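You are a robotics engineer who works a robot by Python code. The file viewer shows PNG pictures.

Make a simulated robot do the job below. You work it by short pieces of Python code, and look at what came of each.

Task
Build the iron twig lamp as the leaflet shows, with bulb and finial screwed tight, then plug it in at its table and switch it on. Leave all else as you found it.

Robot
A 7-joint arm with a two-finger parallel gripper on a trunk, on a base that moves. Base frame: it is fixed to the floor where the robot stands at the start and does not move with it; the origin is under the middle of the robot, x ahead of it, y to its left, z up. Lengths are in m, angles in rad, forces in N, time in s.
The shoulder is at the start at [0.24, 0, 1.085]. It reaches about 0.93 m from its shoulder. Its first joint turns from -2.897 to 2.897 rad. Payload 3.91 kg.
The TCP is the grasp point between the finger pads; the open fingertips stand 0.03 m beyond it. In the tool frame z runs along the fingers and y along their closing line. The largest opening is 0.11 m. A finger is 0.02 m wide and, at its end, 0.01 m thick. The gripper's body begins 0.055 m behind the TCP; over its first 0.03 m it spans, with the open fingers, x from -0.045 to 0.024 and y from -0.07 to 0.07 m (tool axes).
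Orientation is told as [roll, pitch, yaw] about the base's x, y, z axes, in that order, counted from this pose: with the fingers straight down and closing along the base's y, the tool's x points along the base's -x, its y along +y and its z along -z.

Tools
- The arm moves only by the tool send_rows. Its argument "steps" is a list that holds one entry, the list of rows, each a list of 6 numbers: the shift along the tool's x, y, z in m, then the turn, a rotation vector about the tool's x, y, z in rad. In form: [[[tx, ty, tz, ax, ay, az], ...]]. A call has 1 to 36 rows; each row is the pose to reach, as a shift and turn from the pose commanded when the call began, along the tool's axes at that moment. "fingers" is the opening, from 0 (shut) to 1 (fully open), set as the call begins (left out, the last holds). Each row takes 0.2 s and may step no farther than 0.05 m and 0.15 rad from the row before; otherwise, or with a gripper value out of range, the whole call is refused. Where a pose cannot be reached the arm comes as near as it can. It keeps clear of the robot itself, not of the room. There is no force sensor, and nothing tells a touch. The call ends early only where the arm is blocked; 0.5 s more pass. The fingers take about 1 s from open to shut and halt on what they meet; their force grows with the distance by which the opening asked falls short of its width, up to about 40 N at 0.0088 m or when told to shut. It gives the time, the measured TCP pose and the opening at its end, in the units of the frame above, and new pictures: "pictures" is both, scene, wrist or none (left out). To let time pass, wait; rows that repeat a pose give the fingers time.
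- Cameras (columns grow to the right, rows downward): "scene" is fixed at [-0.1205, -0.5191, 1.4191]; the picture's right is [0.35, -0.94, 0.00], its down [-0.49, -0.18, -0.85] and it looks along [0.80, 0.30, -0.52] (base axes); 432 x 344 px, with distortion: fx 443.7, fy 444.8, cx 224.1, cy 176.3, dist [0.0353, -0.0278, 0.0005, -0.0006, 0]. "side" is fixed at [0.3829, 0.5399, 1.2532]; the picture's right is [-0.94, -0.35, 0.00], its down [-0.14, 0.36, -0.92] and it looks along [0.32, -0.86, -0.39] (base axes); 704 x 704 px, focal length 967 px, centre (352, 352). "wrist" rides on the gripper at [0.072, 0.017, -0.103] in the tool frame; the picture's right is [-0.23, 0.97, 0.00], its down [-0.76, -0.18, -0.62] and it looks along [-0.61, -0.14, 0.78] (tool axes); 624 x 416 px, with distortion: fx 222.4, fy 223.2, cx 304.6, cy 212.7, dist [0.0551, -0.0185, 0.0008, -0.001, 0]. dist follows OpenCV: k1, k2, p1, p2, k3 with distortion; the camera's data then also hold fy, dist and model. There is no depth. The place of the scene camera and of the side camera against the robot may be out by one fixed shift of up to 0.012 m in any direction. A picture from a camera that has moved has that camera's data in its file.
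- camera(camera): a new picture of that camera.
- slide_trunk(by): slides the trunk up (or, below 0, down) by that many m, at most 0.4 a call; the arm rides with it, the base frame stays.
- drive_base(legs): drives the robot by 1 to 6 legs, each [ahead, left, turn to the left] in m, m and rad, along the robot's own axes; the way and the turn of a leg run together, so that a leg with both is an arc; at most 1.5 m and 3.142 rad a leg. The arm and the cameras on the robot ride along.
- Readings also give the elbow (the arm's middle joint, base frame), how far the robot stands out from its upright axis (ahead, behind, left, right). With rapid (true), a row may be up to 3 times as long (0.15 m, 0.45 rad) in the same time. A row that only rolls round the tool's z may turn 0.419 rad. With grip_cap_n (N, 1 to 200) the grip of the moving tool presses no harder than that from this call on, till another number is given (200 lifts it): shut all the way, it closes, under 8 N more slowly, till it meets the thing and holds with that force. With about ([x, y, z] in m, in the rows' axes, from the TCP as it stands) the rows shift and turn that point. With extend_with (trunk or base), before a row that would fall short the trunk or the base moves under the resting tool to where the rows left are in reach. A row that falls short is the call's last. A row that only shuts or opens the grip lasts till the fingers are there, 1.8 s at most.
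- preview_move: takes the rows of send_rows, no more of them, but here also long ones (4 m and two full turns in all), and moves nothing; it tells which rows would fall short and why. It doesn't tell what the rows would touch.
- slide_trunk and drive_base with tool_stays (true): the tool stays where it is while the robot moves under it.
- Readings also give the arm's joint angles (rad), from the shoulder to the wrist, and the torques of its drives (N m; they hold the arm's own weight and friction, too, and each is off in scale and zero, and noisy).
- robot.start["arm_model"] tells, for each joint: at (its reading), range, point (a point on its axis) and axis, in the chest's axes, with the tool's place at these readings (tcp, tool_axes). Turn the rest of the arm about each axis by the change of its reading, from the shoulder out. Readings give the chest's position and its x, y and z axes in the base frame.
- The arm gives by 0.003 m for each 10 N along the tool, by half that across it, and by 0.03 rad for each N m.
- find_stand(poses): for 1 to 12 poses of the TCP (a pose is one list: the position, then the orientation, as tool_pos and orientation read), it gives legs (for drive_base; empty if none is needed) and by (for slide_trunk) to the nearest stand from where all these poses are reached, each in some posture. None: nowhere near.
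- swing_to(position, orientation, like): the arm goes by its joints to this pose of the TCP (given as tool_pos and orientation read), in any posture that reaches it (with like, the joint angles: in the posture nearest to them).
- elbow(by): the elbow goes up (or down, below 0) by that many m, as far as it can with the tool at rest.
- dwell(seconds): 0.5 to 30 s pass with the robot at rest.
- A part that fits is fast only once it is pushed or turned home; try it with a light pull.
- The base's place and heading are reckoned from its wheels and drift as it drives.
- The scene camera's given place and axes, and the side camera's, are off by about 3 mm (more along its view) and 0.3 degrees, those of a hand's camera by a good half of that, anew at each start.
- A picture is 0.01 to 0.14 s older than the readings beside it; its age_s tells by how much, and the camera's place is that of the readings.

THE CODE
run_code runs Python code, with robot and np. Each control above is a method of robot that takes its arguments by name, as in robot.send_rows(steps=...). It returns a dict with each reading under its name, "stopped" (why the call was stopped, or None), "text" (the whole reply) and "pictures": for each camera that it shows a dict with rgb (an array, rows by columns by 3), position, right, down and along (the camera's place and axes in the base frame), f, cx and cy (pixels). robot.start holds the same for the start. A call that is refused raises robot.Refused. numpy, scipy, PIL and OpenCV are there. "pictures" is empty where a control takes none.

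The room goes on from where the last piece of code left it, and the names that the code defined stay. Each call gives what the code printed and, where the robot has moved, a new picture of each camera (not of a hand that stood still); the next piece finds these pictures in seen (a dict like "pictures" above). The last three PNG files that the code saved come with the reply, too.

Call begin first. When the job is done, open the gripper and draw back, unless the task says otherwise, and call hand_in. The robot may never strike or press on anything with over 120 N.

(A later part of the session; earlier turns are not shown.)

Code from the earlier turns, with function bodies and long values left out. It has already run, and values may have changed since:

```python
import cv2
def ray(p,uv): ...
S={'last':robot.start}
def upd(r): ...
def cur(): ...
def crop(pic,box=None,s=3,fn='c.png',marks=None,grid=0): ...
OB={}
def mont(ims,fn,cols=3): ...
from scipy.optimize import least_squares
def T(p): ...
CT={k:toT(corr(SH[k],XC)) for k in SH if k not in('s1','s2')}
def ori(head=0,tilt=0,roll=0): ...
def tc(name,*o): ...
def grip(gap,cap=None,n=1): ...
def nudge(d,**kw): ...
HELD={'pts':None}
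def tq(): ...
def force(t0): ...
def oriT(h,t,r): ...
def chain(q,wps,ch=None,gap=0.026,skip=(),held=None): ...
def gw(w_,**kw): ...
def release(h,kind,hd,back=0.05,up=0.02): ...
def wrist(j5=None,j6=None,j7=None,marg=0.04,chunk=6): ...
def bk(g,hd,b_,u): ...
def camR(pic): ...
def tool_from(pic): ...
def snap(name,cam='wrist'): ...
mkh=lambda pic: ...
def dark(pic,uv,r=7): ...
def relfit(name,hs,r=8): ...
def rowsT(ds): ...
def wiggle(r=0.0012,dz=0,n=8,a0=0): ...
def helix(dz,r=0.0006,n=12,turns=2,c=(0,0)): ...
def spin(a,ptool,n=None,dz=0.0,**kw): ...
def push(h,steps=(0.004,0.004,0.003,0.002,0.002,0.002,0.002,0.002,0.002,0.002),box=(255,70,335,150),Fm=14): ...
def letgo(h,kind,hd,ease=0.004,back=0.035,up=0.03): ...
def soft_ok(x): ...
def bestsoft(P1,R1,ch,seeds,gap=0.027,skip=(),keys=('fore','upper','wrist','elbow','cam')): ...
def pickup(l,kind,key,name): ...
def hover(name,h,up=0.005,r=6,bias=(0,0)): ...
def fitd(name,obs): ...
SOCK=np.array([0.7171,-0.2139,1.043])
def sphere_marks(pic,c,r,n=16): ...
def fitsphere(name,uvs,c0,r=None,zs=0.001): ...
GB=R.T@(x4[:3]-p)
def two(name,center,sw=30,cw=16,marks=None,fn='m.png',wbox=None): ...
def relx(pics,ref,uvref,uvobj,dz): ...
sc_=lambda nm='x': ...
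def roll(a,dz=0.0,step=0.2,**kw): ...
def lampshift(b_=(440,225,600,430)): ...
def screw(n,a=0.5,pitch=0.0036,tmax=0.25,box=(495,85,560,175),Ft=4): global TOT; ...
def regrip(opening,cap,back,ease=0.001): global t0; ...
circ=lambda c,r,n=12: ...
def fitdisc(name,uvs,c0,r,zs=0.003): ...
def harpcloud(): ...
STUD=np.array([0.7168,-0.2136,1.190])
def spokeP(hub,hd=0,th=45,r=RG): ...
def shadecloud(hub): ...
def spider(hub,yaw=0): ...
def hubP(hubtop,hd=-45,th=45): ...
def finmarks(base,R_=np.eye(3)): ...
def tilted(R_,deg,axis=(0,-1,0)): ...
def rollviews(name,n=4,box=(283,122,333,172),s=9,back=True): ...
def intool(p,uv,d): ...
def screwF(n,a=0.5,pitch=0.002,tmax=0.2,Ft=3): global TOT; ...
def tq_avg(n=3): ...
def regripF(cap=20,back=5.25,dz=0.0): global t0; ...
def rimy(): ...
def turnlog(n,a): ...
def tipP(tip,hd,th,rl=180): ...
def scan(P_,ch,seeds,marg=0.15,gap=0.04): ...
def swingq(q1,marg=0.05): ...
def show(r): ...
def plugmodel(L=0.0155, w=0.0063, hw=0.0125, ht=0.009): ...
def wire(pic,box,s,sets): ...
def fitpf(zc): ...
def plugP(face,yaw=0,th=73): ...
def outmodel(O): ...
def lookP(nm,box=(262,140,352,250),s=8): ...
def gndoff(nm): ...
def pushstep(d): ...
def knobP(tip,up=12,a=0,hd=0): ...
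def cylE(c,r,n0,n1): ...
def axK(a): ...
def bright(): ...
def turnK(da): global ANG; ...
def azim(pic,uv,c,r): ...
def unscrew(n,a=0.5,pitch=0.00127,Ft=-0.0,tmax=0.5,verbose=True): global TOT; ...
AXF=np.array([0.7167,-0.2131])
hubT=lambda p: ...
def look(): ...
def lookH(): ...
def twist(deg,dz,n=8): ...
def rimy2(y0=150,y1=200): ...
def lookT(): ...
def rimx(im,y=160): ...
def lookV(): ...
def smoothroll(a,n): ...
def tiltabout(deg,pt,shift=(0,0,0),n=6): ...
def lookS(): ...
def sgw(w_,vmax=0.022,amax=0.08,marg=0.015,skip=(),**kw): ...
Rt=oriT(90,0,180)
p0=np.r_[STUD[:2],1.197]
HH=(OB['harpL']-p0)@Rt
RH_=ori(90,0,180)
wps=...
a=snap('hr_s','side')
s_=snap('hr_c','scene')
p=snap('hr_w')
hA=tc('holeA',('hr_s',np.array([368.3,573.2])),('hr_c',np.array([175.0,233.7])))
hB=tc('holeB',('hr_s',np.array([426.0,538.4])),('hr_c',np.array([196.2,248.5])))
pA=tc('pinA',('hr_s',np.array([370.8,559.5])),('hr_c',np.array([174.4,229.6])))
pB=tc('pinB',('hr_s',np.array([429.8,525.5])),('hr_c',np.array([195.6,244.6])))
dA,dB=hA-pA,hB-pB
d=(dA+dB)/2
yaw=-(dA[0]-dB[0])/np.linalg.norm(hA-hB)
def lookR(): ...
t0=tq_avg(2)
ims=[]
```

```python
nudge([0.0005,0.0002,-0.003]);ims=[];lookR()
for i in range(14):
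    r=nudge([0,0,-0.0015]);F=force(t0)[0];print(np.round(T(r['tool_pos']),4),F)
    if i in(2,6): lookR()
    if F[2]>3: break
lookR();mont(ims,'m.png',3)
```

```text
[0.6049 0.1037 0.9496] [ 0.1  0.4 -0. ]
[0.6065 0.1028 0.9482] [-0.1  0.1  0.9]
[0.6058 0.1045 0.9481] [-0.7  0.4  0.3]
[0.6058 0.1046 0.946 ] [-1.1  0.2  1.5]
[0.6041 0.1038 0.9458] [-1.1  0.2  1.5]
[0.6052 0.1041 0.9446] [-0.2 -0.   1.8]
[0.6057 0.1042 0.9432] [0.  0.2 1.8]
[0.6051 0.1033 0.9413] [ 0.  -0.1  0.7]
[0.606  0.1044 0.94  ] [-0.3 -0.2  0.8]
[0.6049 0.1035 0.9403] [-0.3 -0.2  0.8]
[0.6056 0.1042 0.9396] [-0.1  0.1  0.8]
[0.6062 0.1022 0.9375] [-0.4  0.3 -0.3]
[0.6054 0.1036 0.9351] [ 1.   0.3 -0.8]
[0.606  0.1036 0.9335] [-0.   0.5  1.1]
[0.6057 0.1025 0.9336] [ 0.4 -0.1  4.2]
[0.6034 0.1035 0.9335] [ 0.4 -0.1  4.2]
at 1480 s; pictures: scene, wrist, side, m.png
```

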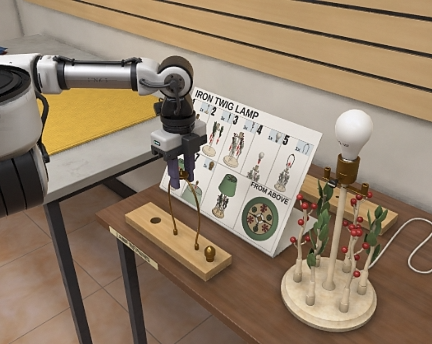

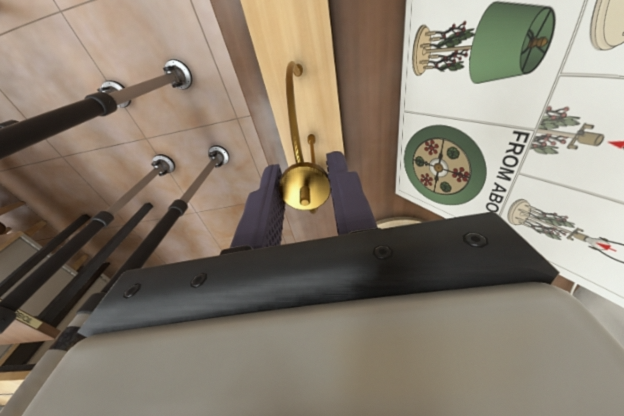

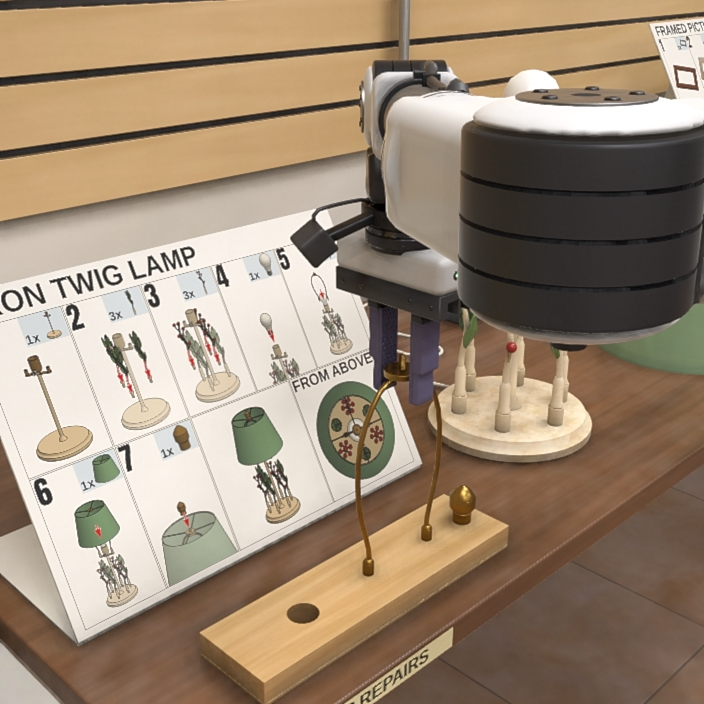

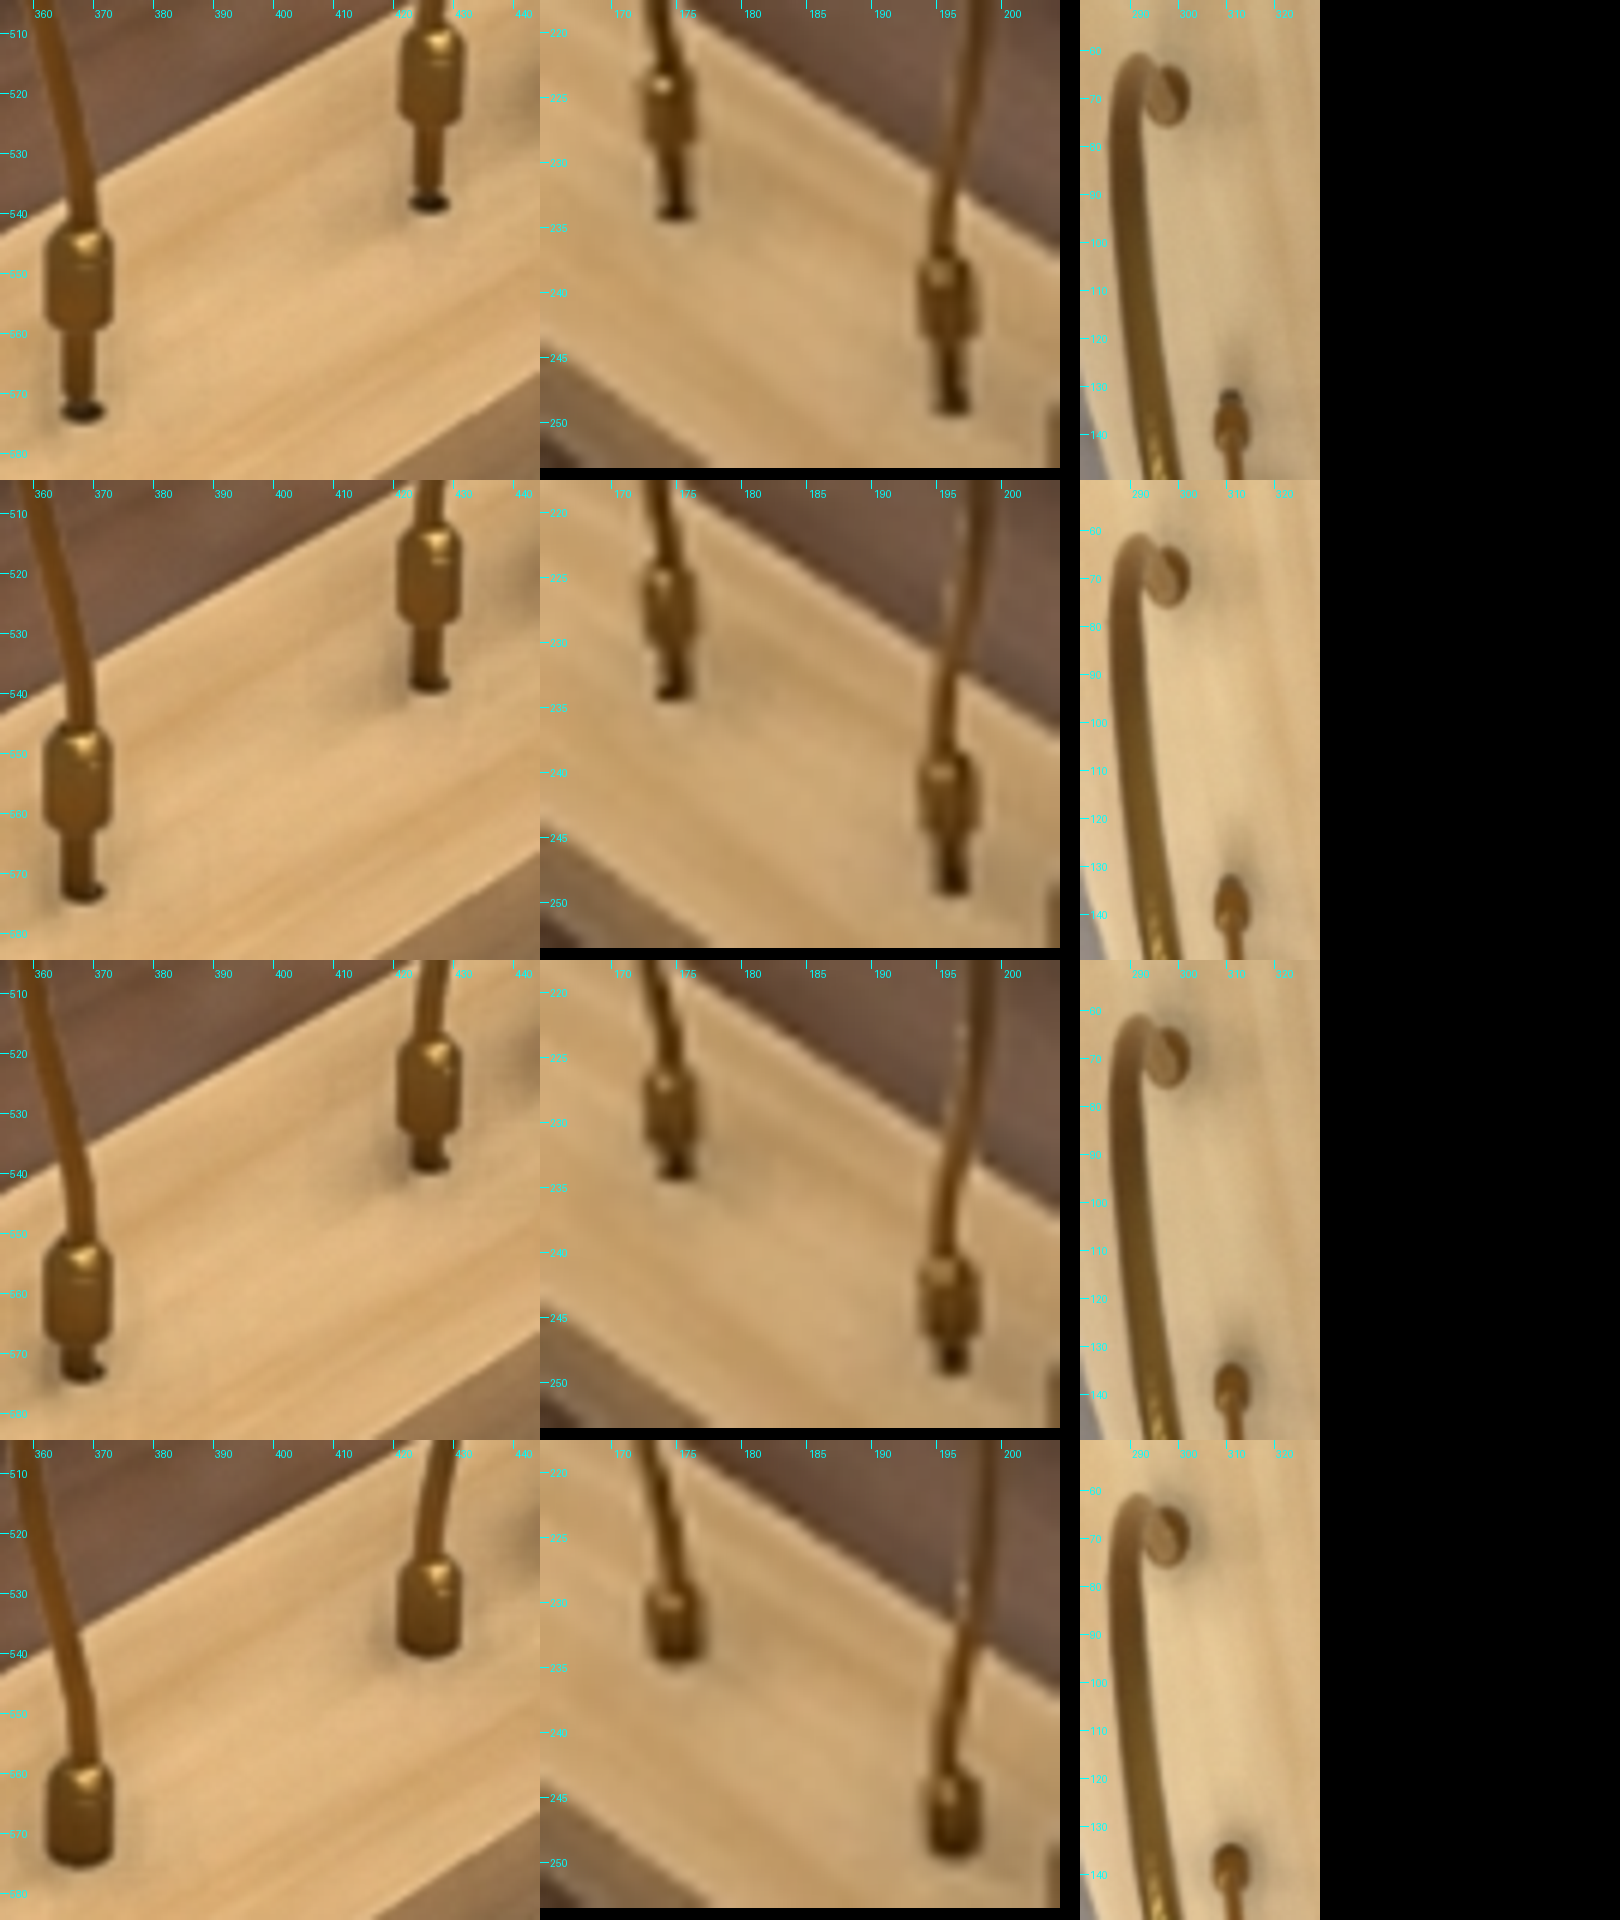

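```python
nudge([0,0,0.001]);r=grip(0,cap=5,n=1);r=grip(0.042,n=3);p=snap('harp_rack');HRK=p['toolT'][0].copy();HRKR=cur()[1].copy();print(HRK)
HELD['pts']=None
r=nudge([0,0,0.07],step=0.015)
OB['harpR']=HH@oriT(90,0,180).T+[0.603,0.105,0.9335]
wps=[(np.array([0.602,0.104,1.12]),RH_),(np.array([0.62,-0.05,1.19]),RH_),(np.r_[AXF,1.19],RH_)]
for w_ in wps: r=gw(w_,marg=0.015)
r=grip(0.085,n=2)
r=gw((np.r_[AXF,1.15],RH_),marg=0.008)
print(SOCK,GB if 'GB' in globals() else None)
rollviews('bw',4,(255,105,355,205),4.8)
```

```text
[0.6029 0.1037 0.9335]
[0.601 0.105 1.119] [-1.401, 1.801, 1.218, 2.039, -1.943, -1.766, 0.848] {}
[ 0.619 -0.05   1.19 ] [-1.049, 2.007, 1.169, 1.932, -2.128, -1.752, 0.539] {}
[ 0.719 -0.216  1.191] [-0.438, 2.012, 1.396, 1.442, -2.002, -1.787, 0.478] {}
[ 0.717 -0.212  1.15 ] [-0.473, 1.962, 1.428, 1.534, -1.962, -1.714, 0.452] {'finger': (0.02, 'bulbL')}
[ 0.7171 -0.2139  1.043 ] [-0.0006 -0.0003  0.0051]
[-0.473, 1.962, 1.428, 1.534, -1.962, -1.714, 0.452] [ 0.7167 -0.2118  1.1478] [-0.0004 -0.004  -1.    ]
[-0.445, 1.834, 1.297, 1.534, -1.836, -1.843, 1.981] [ 0.7153 -0.2116  1.149 ] [-0.0014 -0.0009 -1.    ]
[-0.389, 1.663, 1.131, 1.553, -1.663, -2.005, 3.007] [ 0.7131 -0.214   1.1482] [ 0.0036 -0.0035 -1.    ]
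[-0.389, 1.662, 1.131, 1.559, -1.663, -2.007, 3.012] [ 0.7113 -0.213   1.1472] [ 0.0035 -0.0032 -1.    ]
at 1498 s; pictures: scene, wrist, side, m.png
```

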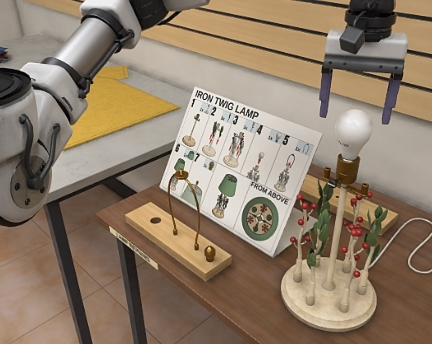

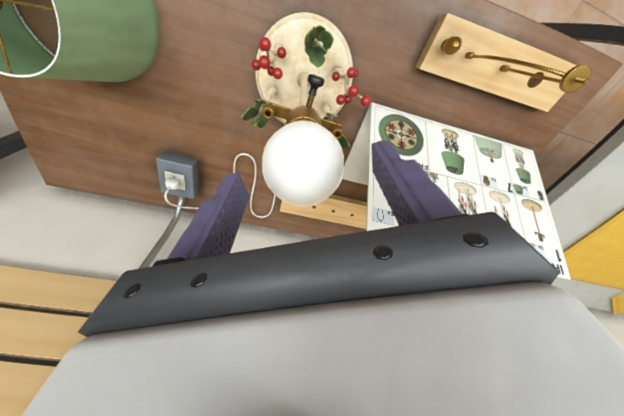

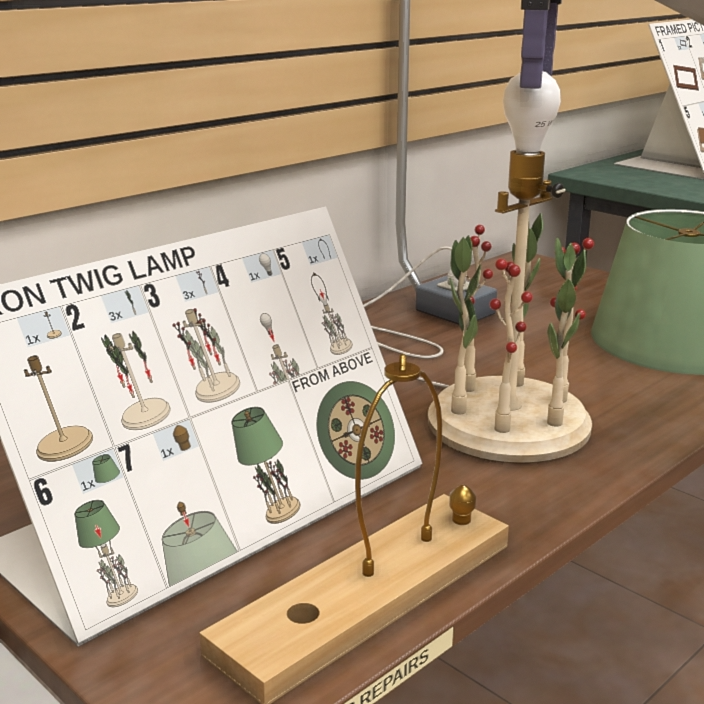

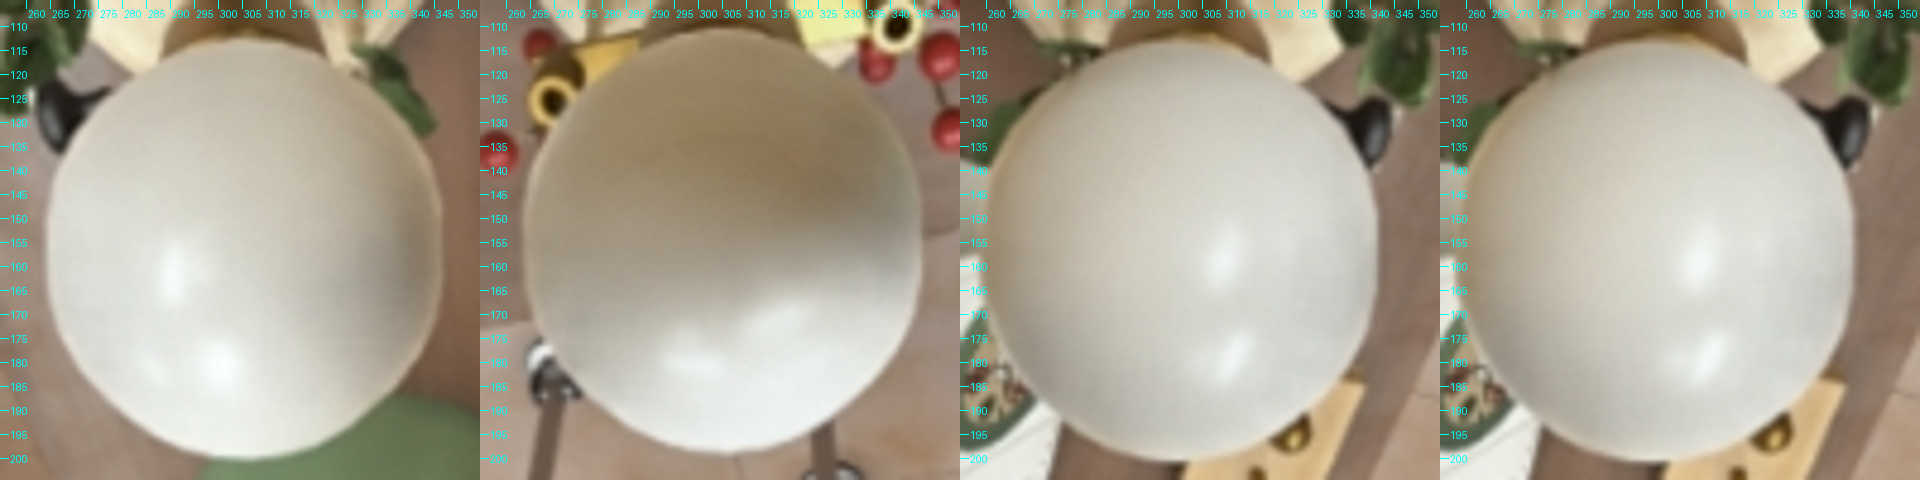

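```python
r=gw((np.r_[AXF+[0.0003,-0.0003],1.149],ori(250,0,180)),marg=0.008)
def bulbfit(p,guess=(304,156),r0=42):
    g=p['rgb'].astype(float);pts=[]
    for a in np.linspace(0,2*np.pi,72,endpoint=False):
        rr=np.arange(r0-9,r0+9,0.25);u=guess[0]+rr*np.cos(a);v=guess[1]+rr*np.sin(a)*1.04
        c=np.stack([cv2.remap(g[...,k].astype('f4'),u.astype('f4')[None],v.astype('f4')[None],cv2.INTER_LINEAR)[0] for k in range(3)],1)
        d=np.abs(c[4:]-c[:-4]).sum(1);k=d.argmax()+2;pts.append((u[k],v[k]))
    D=np.array([ray(p,np.array(x))[1] for x in pts]);o=ray(p,np.array(pts[0]))[0];D/=np.linalg.norm(D,axis=1)[:,None]
    f=lambda x:(np.linalg.norm(np.cross(D,np.r_[x[:2],1.097]-o),axis=1)-x[2])/0.0004
    s=least_squares(f,np.r_[AXF,0.03],loss='cauchy',x_scale=0.001);return s.x
offs=[]
for k in range(4):
    if k: roll(np.pi/2,step=0.3)
    p=snap('bw%d'%k);x=bulbfit(p);pt,Rt=p['toolT'];offs.append(x[:2]-pt[:2]-Rt[:2,2]*0.01);print(S['last']['joint angles'],np.round(pt,4),np.round(x,4),np.round(offs[-1]*1000,1))
o=np.mean(offs,0);print(o);roll(-3*np.pi/2,step=0.3);nudge([o[0],o[1],0]);p=snap('bwb');print(S['last']['joint angles'],np.round(p['toolT'][0],4),np.round(bulbfit(p),4))
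```

```text
[ 0.717 -0.213  1.15 ] [-0.476, 1.99, 1.452, 1.532, -1.986, -1.686, -2.33] {'finger': (0.02, 'bulbL')}
[-0.476, 1.99, 1.452, 1.532, -1.986, -1.686, -2.33] [ 0.7172 -0.2138  1.1486] [ 0.7175 -0.2117  0.0304] [0.2 2.2]
[-0.447, 1.854, 1.318, 1.527, -1.857, -1.819, -0.805] [ 0.7174 -0.2144  1.1499] [ 0.7186 -0.2141  0.0306] [1.2 0.4]
[-0.44, 1.843, 1.307, 1.525, -1.841, -1.834, 0.764] [ 0.7172 -0.2142  1.1476] [ 0.7161 -0.2139  0.0303] [-1.2  0.4]
[-0.436, 1.817, 1.285, 1.527, -1.82, -1.855, 2.33] [ 0.7162 -0.2135  1.1484] [ 0.7147 -0.2113  0.0304] [-1.5  2.2]
[-0.0003  0.0013]
[-0.476, 1.965, 1.428, 1.532, -1.967, -1.709, -2.339] [ 0.7169 -0.2139  1.1485] [ 0.7172 -0.2119  0.0304]
at 1508 s; pictures: scene, wrist, side
```

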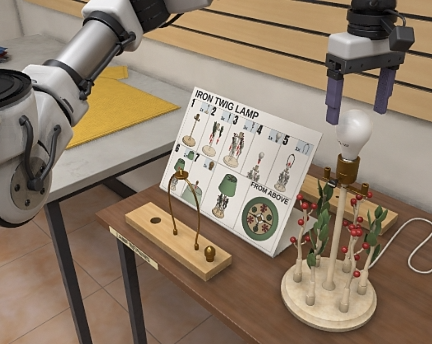

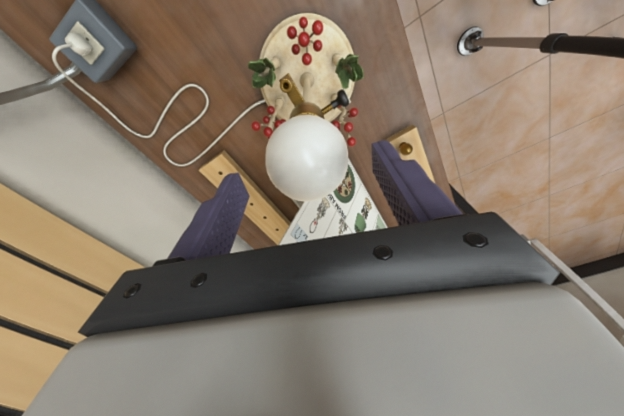

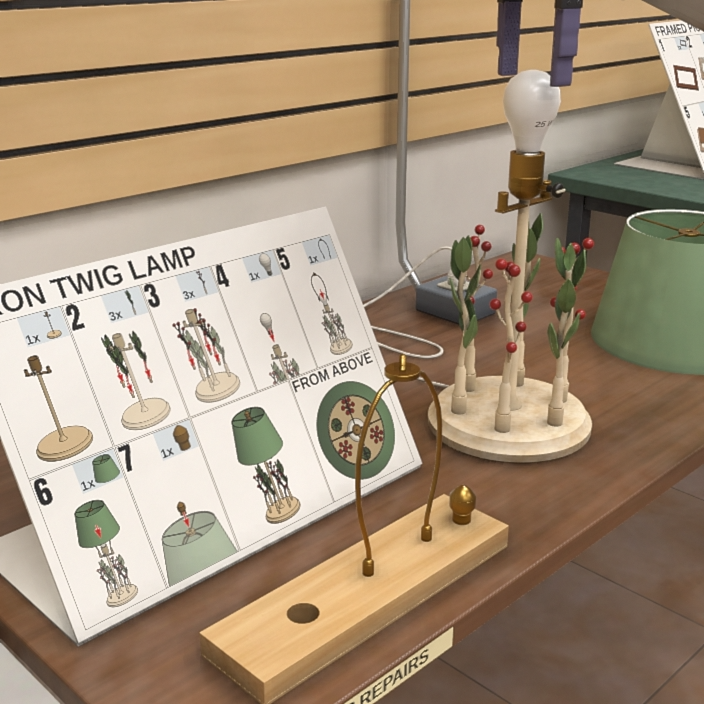

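```python
r=grip(0.072,n=2);r=nudge([0,0.0004,-0.0395],step=0.01);t0=tq_avg(3)
r=grip(0,cap=5,n=3);print(r['finger_gap'],force(t0));r=grip(0,cap=20,n=2);print(r['finger_gap'],force(t0),np.round(T(r['tool_pos']),4))
ims=[];ANG=0
def turnB(a,dz=0.0):
    global ANG
    r=roll(a,dz);ANG+=a;F,Mo=force(t0);pic=snap('x','side');ls=lampshift();ims.append(crop(pic,(495,85,570,200),3.2,None))
    print(round(ANG,2),'j7',r['joint angles'][6],'F',F,'t7',round(tq()[6]-t0[6],2),'gap',r['finger_gap'],'lamp',ls[:3],r['stopped'] or '');return tq()[6]-t0[6],ls,F
turnB(0.0)
for i in range(7):
    t7,ls,F=turnB(0.04)
    if abs(t7)>1.0 or max(map(abs,ls[:2]))>1.2: break
mont(ims,'m.png',8)
```

```text
0.0581 (array([ 1.7, -0.6,  0.4]), array([-0.  ,  0.05, -0.02]))
0.0579 (array([ 0.6, -0.1,  0.3]), array([ 0.01,  0.03, -0.03])) [ 0.7179 -0.211   1.1088]
0.0 j7 -2.361 F [ 0.7 -0.1  0.3] t7 -0.04 gap 0.0579 lamp [-0.1, -0.3, -0.4] 
0.04 j7 -2.346 F [-0.5 -0.2  0. ] t7 0.8 gap 0.0581 lamp [-0.1, -0.3, -0.4] 
0.08 j7 -2.311 F [-0.3  0.4 -0.2] t7 0.83 gap 0.0585 lamp [-0.0, -0.2, -0.4] 
0.12 j7 -2.276 F [-0.4  0.4 -0.3] t7 0.86 gap 0.0587 lamp [-0.1, -0.3, -0.4] 
0.16 j7 -2.232 F [1.5 0.5 1.9] t7 0.75 gap 0.0585 lamp [-0.0, -0.3, -0.4] 
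0.2 j7 -2.192 F [ 0.2  0.2 -0.5] t7 0.71 gap 0.0585 lamp [-0.0, -0.3, -0.4] 
0.24 j7 -2.147 F [ 0.4 -0.3  0. ] t7 0.66 gap 0.058 lamp [-0.1, -0.3, -0.4] 
0.28 j7 -2.107 F [-0.2  0.6 -0.1] t7 0.68 gap 0.0584 lamp [-0.0, -0.3, -0.4]
at 1519 s; pictures: scene, wrist, side, m.png
```

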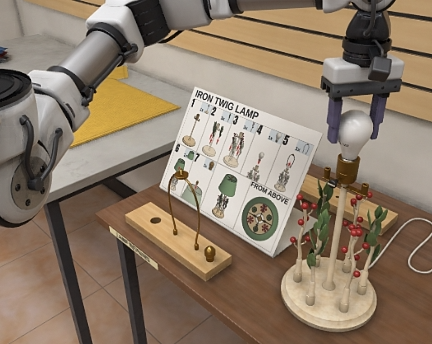

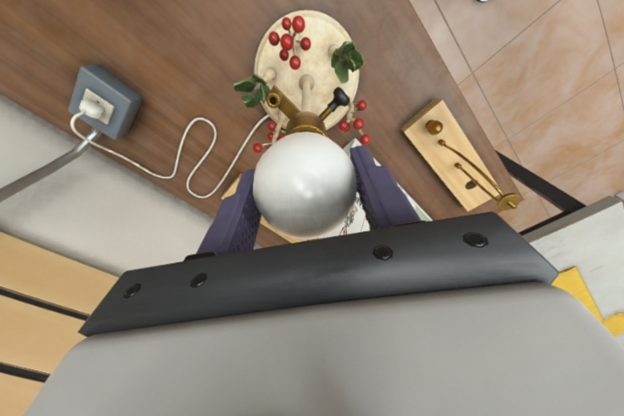

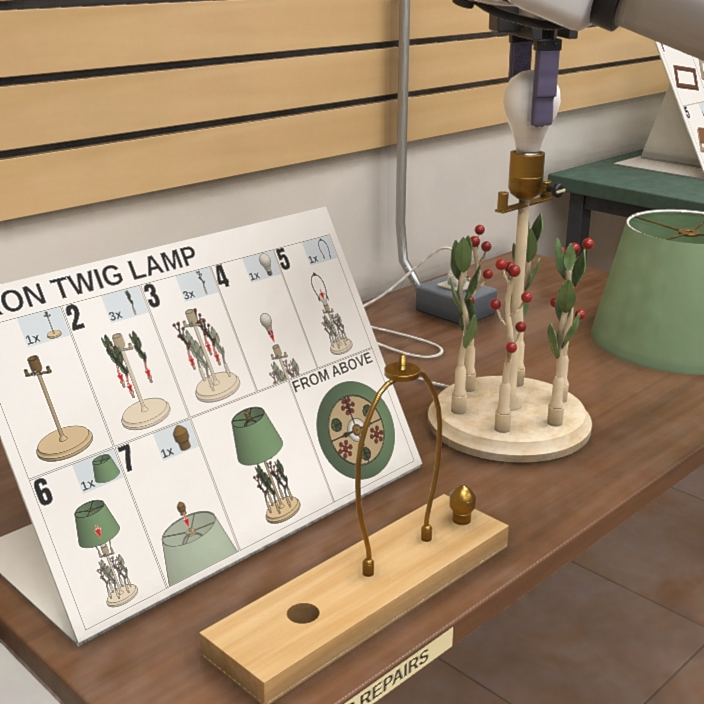

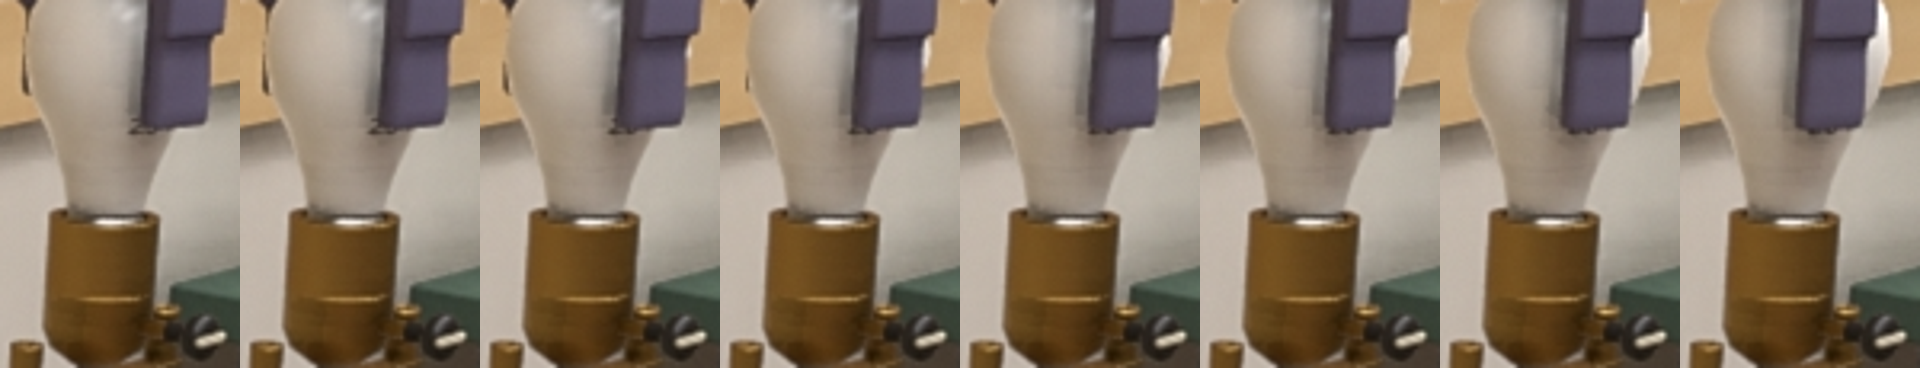

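```python
roll(-0.025);r=grip(0.072,n=2);roll(1.75,step=0.3);t0=tq_avg(3)
r=grip(0,cap=5,n=3);print(r['finger_gap'],force(t0));r=grip(0,cap=20,n=2);print(r['finger_gap'],force(t0),np.round(T(r['tool_pos']),4))
ims=[];ANG=0
turnB(0.0)
for a in (-0.03,-0.03,-0.04,-0.1,-0.1,-0.1,-0.1):
    t7,ls,F=turnB(a)
    if abs(t7)>1.0 or max(map(abs,ls[:2]))>1.2: break
mont(ims,'m.png',8)
```

```text
0.0588 (array([-2.4, -1.8, -0.2]), array([-0.  ,  0.01,  0.06]))
0.0586 (array([-2.5, -2. ,  0. ]), array([ 0.05, -0.08,  0.09])) [ 0.7179 -0.2125  1.1098]
0.0 j7 -0.387 F [-2.2 -2.  -0.1] t7 0.06 gap 0.0586 lamp [-0.1, -0.3, -0.4] 
-0.03 j7 -0.41 F [-0.6  0.   0.1] t7 -0.03 gap 0.0586 lamp [-0.1, -0.3, -0.4] 
-0.06 j7 -0.442 F [ 0.  -0.   0.3] t7 -0.01 gap 0.0586 lamp [-0.1, -0.3, -0.4] 
-0.1 j7 -0.483 F [-0.1 -0.4  0.3] t7 -0.03 gap 0.0586 lamp [-0.1, -0.3, -0.4] 
-0.2 j7 -0.581 F [-0.5 -0.4 -0.5] t7 -0.1 gap 0.0586 lamp [-0.1, -0.3, -0.5] 
-0.3 j7 -0.679 F [-1.  -1.2 -0.2] t7 -0.04 gap 0.0586 lamp [-0.1, -0.3, -0.5] 
-0.4 j7 -0.778 F [ 2.2 -3.4  2.2] t7 -0.05 gap 0.0586 lamp [-0.1, -0.3, -0.5] 
-0.5 j7 -0.869 F [-3.2 -1.6  0.3] t7 0.0 gap 0.0586 lamp [-0.1, -0.3, -0.5]
at 1530 s; pictures: scene, wrist, side, m.png
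```

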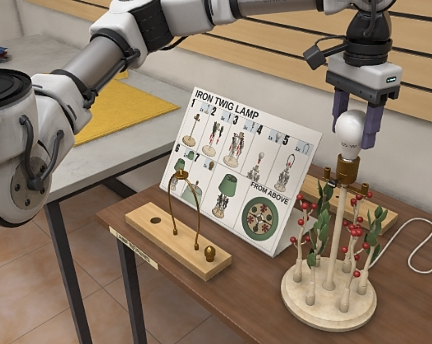

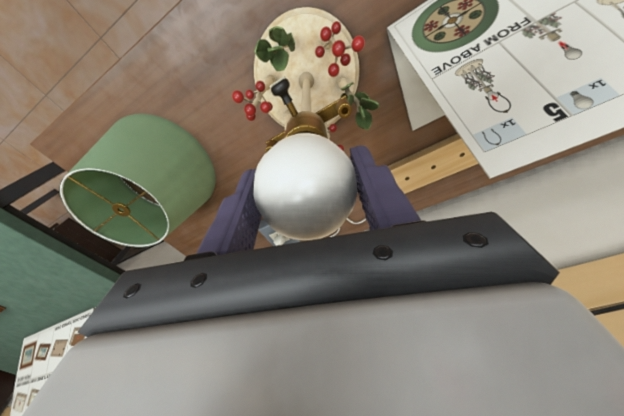

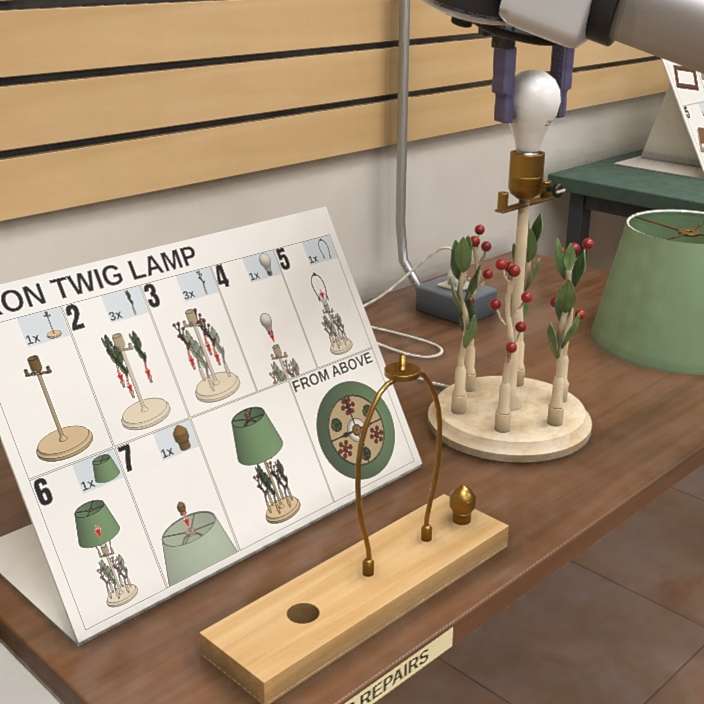

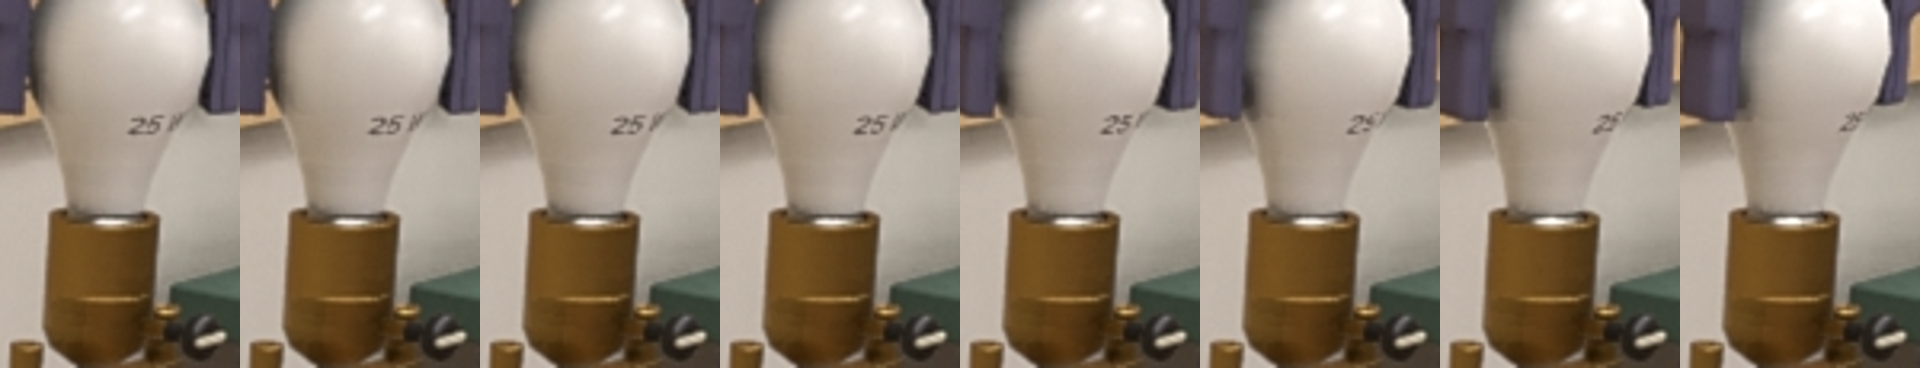

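```python
def prof(a,n,k=6):
    global ANG
    out=[]
    for i in range(n):
        F=force(t0)[0];dz=0.0036*a/(2*np.pi)+float(np.clip((0-F[2])*0.0001,-0.0003,0.0003))
        r=roll(a,dz);ANG+=a;v=[tq()[6]]
        for j in range(k-1): upd(robot.dwell(seconds=0.5));v.append(tq()[6])
        snap('x','side');ls=lampshift()
        out.append((round(ANG,2),round(float(np.mean(v)-t0[6]),3)))
        if abs(np.mean(v)-t0[6])>0.5 or max(map(abs,ls[:2]))>1.2: break
    print(out,S['last']['joint angles'][6],force(t0)[0],ls[:3])
prof(-0.25,7)
prof(0.25,8)
prof(0.07,5)
crop(snap('x','side'),(485,60,585,220),5,'m.png');
```

```text
[(-0.75, 0.022), (-1.0, 0.04), (-1.25, 0.05), (-1.5, 0.033), (-1.75, 0.063), (-2.0, 0.057), (-2.25, 0.035)] -2.587 [-4.5 -1.3 -0.2] [-0.1, -0.3, -0.5]
[(-2.0, 0.007), (-1.75, 0.005), (-1.5, 0.04), (-1.25, 0.023), (-1.0, 0.007), (-0.75, 0.022), (-0.5, 0.055), (-0.25, 0.12)] -0.644 [-1.8 -2.   0.2] [-0.1, -0.3, -0.5]
[(-0.18, 0.11), (-0.11, 0.138), (-0.04, 0.132), (0.03, 0.587)] -0.38 [ 0.5 -0.7  2.4] [-0.1, -0.3, -0.5]
at 1592 s; pictures: scene, wrist, side, m.png
```

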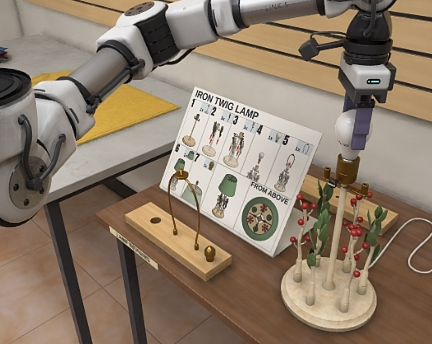

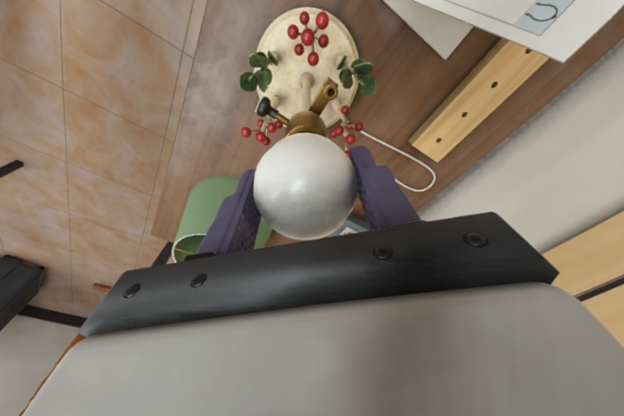

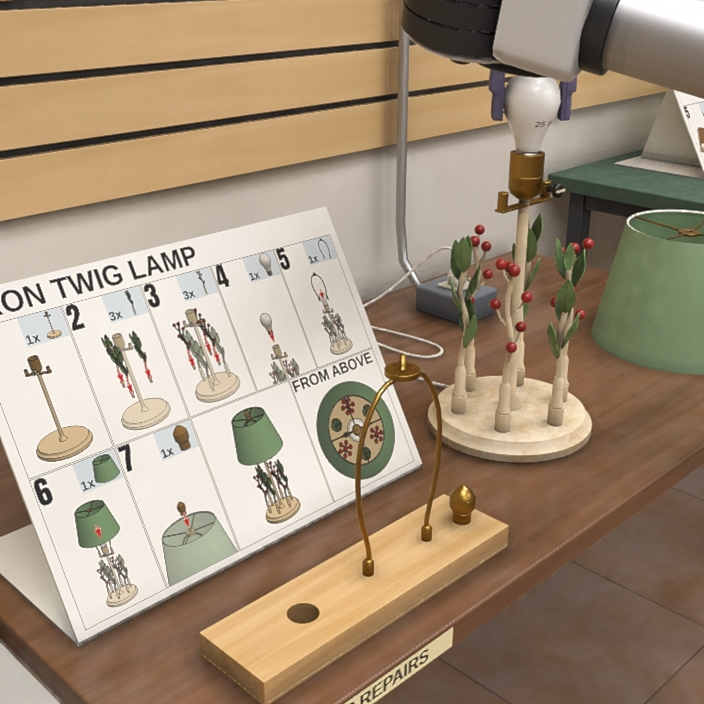

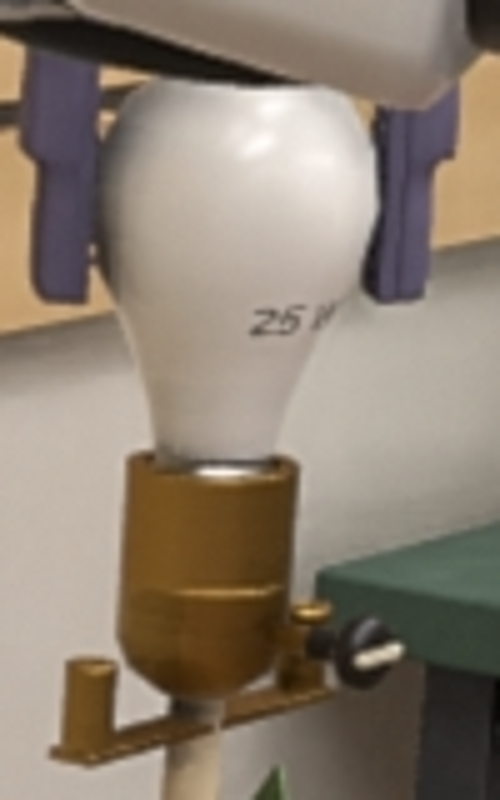

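```python
import linecache
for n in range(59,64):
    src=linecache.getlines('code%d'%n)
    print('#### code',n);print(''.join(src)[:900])
A,B=CT['sh2s'],CT['bare_s']
for nm,b in(('bulb top',(520,75,545,90)),('bulb mid',(515,95,535,112)),('neck',(520,132,535,145)),('wall',(430,170,480,200)),('slat',(430,90,480,110)),('base',(520,420,545,440)),('leaflet',(200,420,230,440))):
    print(nm,[np.round(p['rgb'][b[1]:b[3],b[0]:b[2]].mean((0,1)),1) for p in(A,B)])
mont([crop(A,(420,0,620,260),4,None),crop(B,(420,0,620,260),4,None)],'m.png',2)
```

```text
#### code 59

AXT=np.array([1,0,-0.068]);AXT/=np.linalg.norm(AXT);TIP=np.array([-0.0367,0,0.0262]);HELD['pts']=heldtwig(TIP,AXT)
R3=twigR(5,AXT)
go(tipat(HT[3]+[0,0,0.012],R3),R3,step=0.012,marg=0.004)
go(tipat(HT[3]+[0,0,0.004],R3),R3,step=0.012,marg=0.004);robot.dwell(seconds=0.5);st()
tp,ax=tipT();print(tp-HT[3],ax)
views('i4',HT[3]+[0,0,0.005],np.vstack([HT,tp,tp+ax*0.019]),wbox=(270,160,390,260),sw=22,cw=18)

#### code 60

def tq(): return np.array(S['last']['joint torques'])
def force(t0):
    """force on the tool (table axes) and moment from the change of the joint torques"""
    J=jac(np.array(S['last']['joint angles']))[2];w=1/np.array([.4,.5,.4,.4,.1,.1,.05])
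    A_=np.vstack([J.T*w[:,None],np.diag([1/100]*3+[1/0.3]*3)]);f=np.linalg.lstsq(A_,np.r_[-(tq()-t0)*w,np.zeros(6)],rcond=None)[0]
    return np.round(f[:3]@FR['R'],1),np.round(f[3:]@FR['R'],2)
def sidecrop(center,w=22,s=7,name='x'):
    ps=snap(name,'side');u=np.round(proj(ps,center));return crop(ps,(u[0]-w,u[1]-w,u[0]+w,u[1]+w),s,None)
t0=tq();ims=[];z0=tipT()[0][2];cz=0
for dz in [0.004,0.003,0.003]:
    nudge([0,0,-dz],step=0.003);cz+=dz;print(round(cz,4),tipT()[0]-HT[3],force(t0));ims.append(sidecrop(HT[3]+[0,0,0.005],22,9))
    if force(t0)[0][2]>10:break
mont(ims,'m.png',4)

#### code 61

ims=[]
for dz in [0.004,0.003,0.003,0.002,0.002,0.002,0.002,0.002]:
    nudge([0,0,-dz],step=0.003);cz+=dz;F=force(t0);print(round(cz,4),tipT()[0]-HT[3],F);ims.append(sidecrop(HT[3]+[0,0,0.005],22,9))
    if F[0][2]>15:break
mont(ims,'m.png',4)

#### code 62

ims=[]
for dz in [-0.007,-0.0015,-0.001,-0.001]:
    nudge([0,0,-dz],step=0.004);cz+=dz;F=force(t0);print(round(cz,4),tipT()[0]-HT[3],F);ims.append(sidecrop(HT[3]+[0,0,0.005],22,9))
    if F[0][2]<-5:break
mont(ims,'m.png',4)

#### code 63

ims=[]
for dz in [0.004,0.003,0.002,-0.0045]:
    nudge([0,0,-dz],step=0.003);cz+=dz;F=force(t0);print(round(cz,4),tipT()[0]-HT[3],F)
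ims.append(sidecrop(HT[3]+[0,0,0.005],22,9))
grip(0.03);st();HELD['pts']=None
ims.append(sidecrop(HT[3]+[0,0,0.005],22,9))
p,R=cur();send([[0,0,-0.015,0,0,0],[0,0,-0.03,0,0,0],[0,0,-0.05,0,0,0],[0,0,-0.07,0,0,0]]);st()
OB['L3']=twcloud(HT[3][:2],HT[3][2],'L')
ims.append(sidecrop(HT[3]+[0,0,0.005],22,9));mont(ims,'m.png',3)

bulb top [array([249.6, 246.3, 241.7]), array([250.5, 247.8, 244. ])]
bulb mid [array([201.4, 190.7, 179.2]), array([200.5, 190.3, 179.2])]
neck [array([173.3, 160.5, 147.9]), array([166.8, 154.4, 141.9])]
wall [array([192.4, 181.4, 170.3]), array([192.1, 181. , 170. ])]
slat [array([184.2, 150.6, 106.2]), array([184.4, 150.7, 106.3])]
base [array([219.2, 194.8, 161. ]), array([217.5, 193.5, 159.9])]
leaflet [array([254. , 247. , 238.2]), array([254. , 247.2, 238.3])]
at 1592 s; pictures: m.png
```

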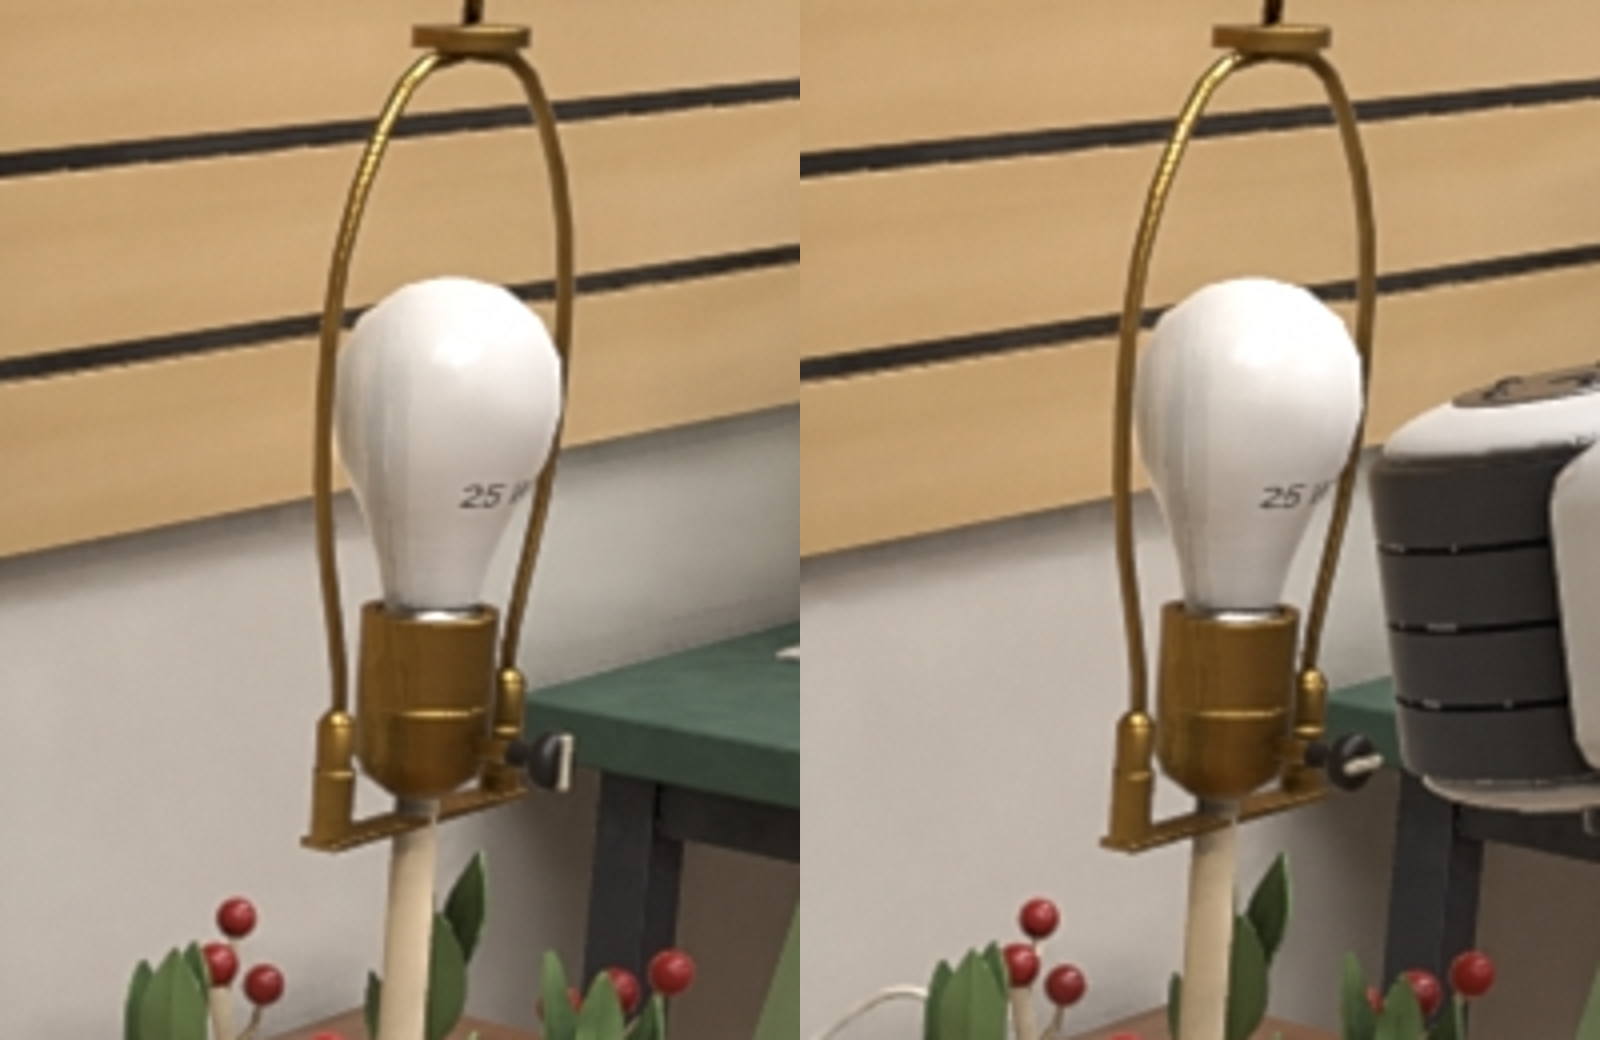

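```python
ks=['o0','o1','o2','o3','in5','sv2']
mont([crop(CT[k],(0,0,624,270),1.55,None) for k in ks],'a.png',2)
ks=['sv0','sv1','sw0','sw1']
mont([crop(CT[k],(0,0,624,300),1.55,None).rotate(180) for k in ks],'b.png',2)
ks=['roomR1','roomR0','roomL1','roomL2']
mont([crop(CT[k],(0,0,624,270),1.55,None) for k in ks],'c.png',2)
```

```text
at 1592 s; pictures: a.png, b.png, c.png
```

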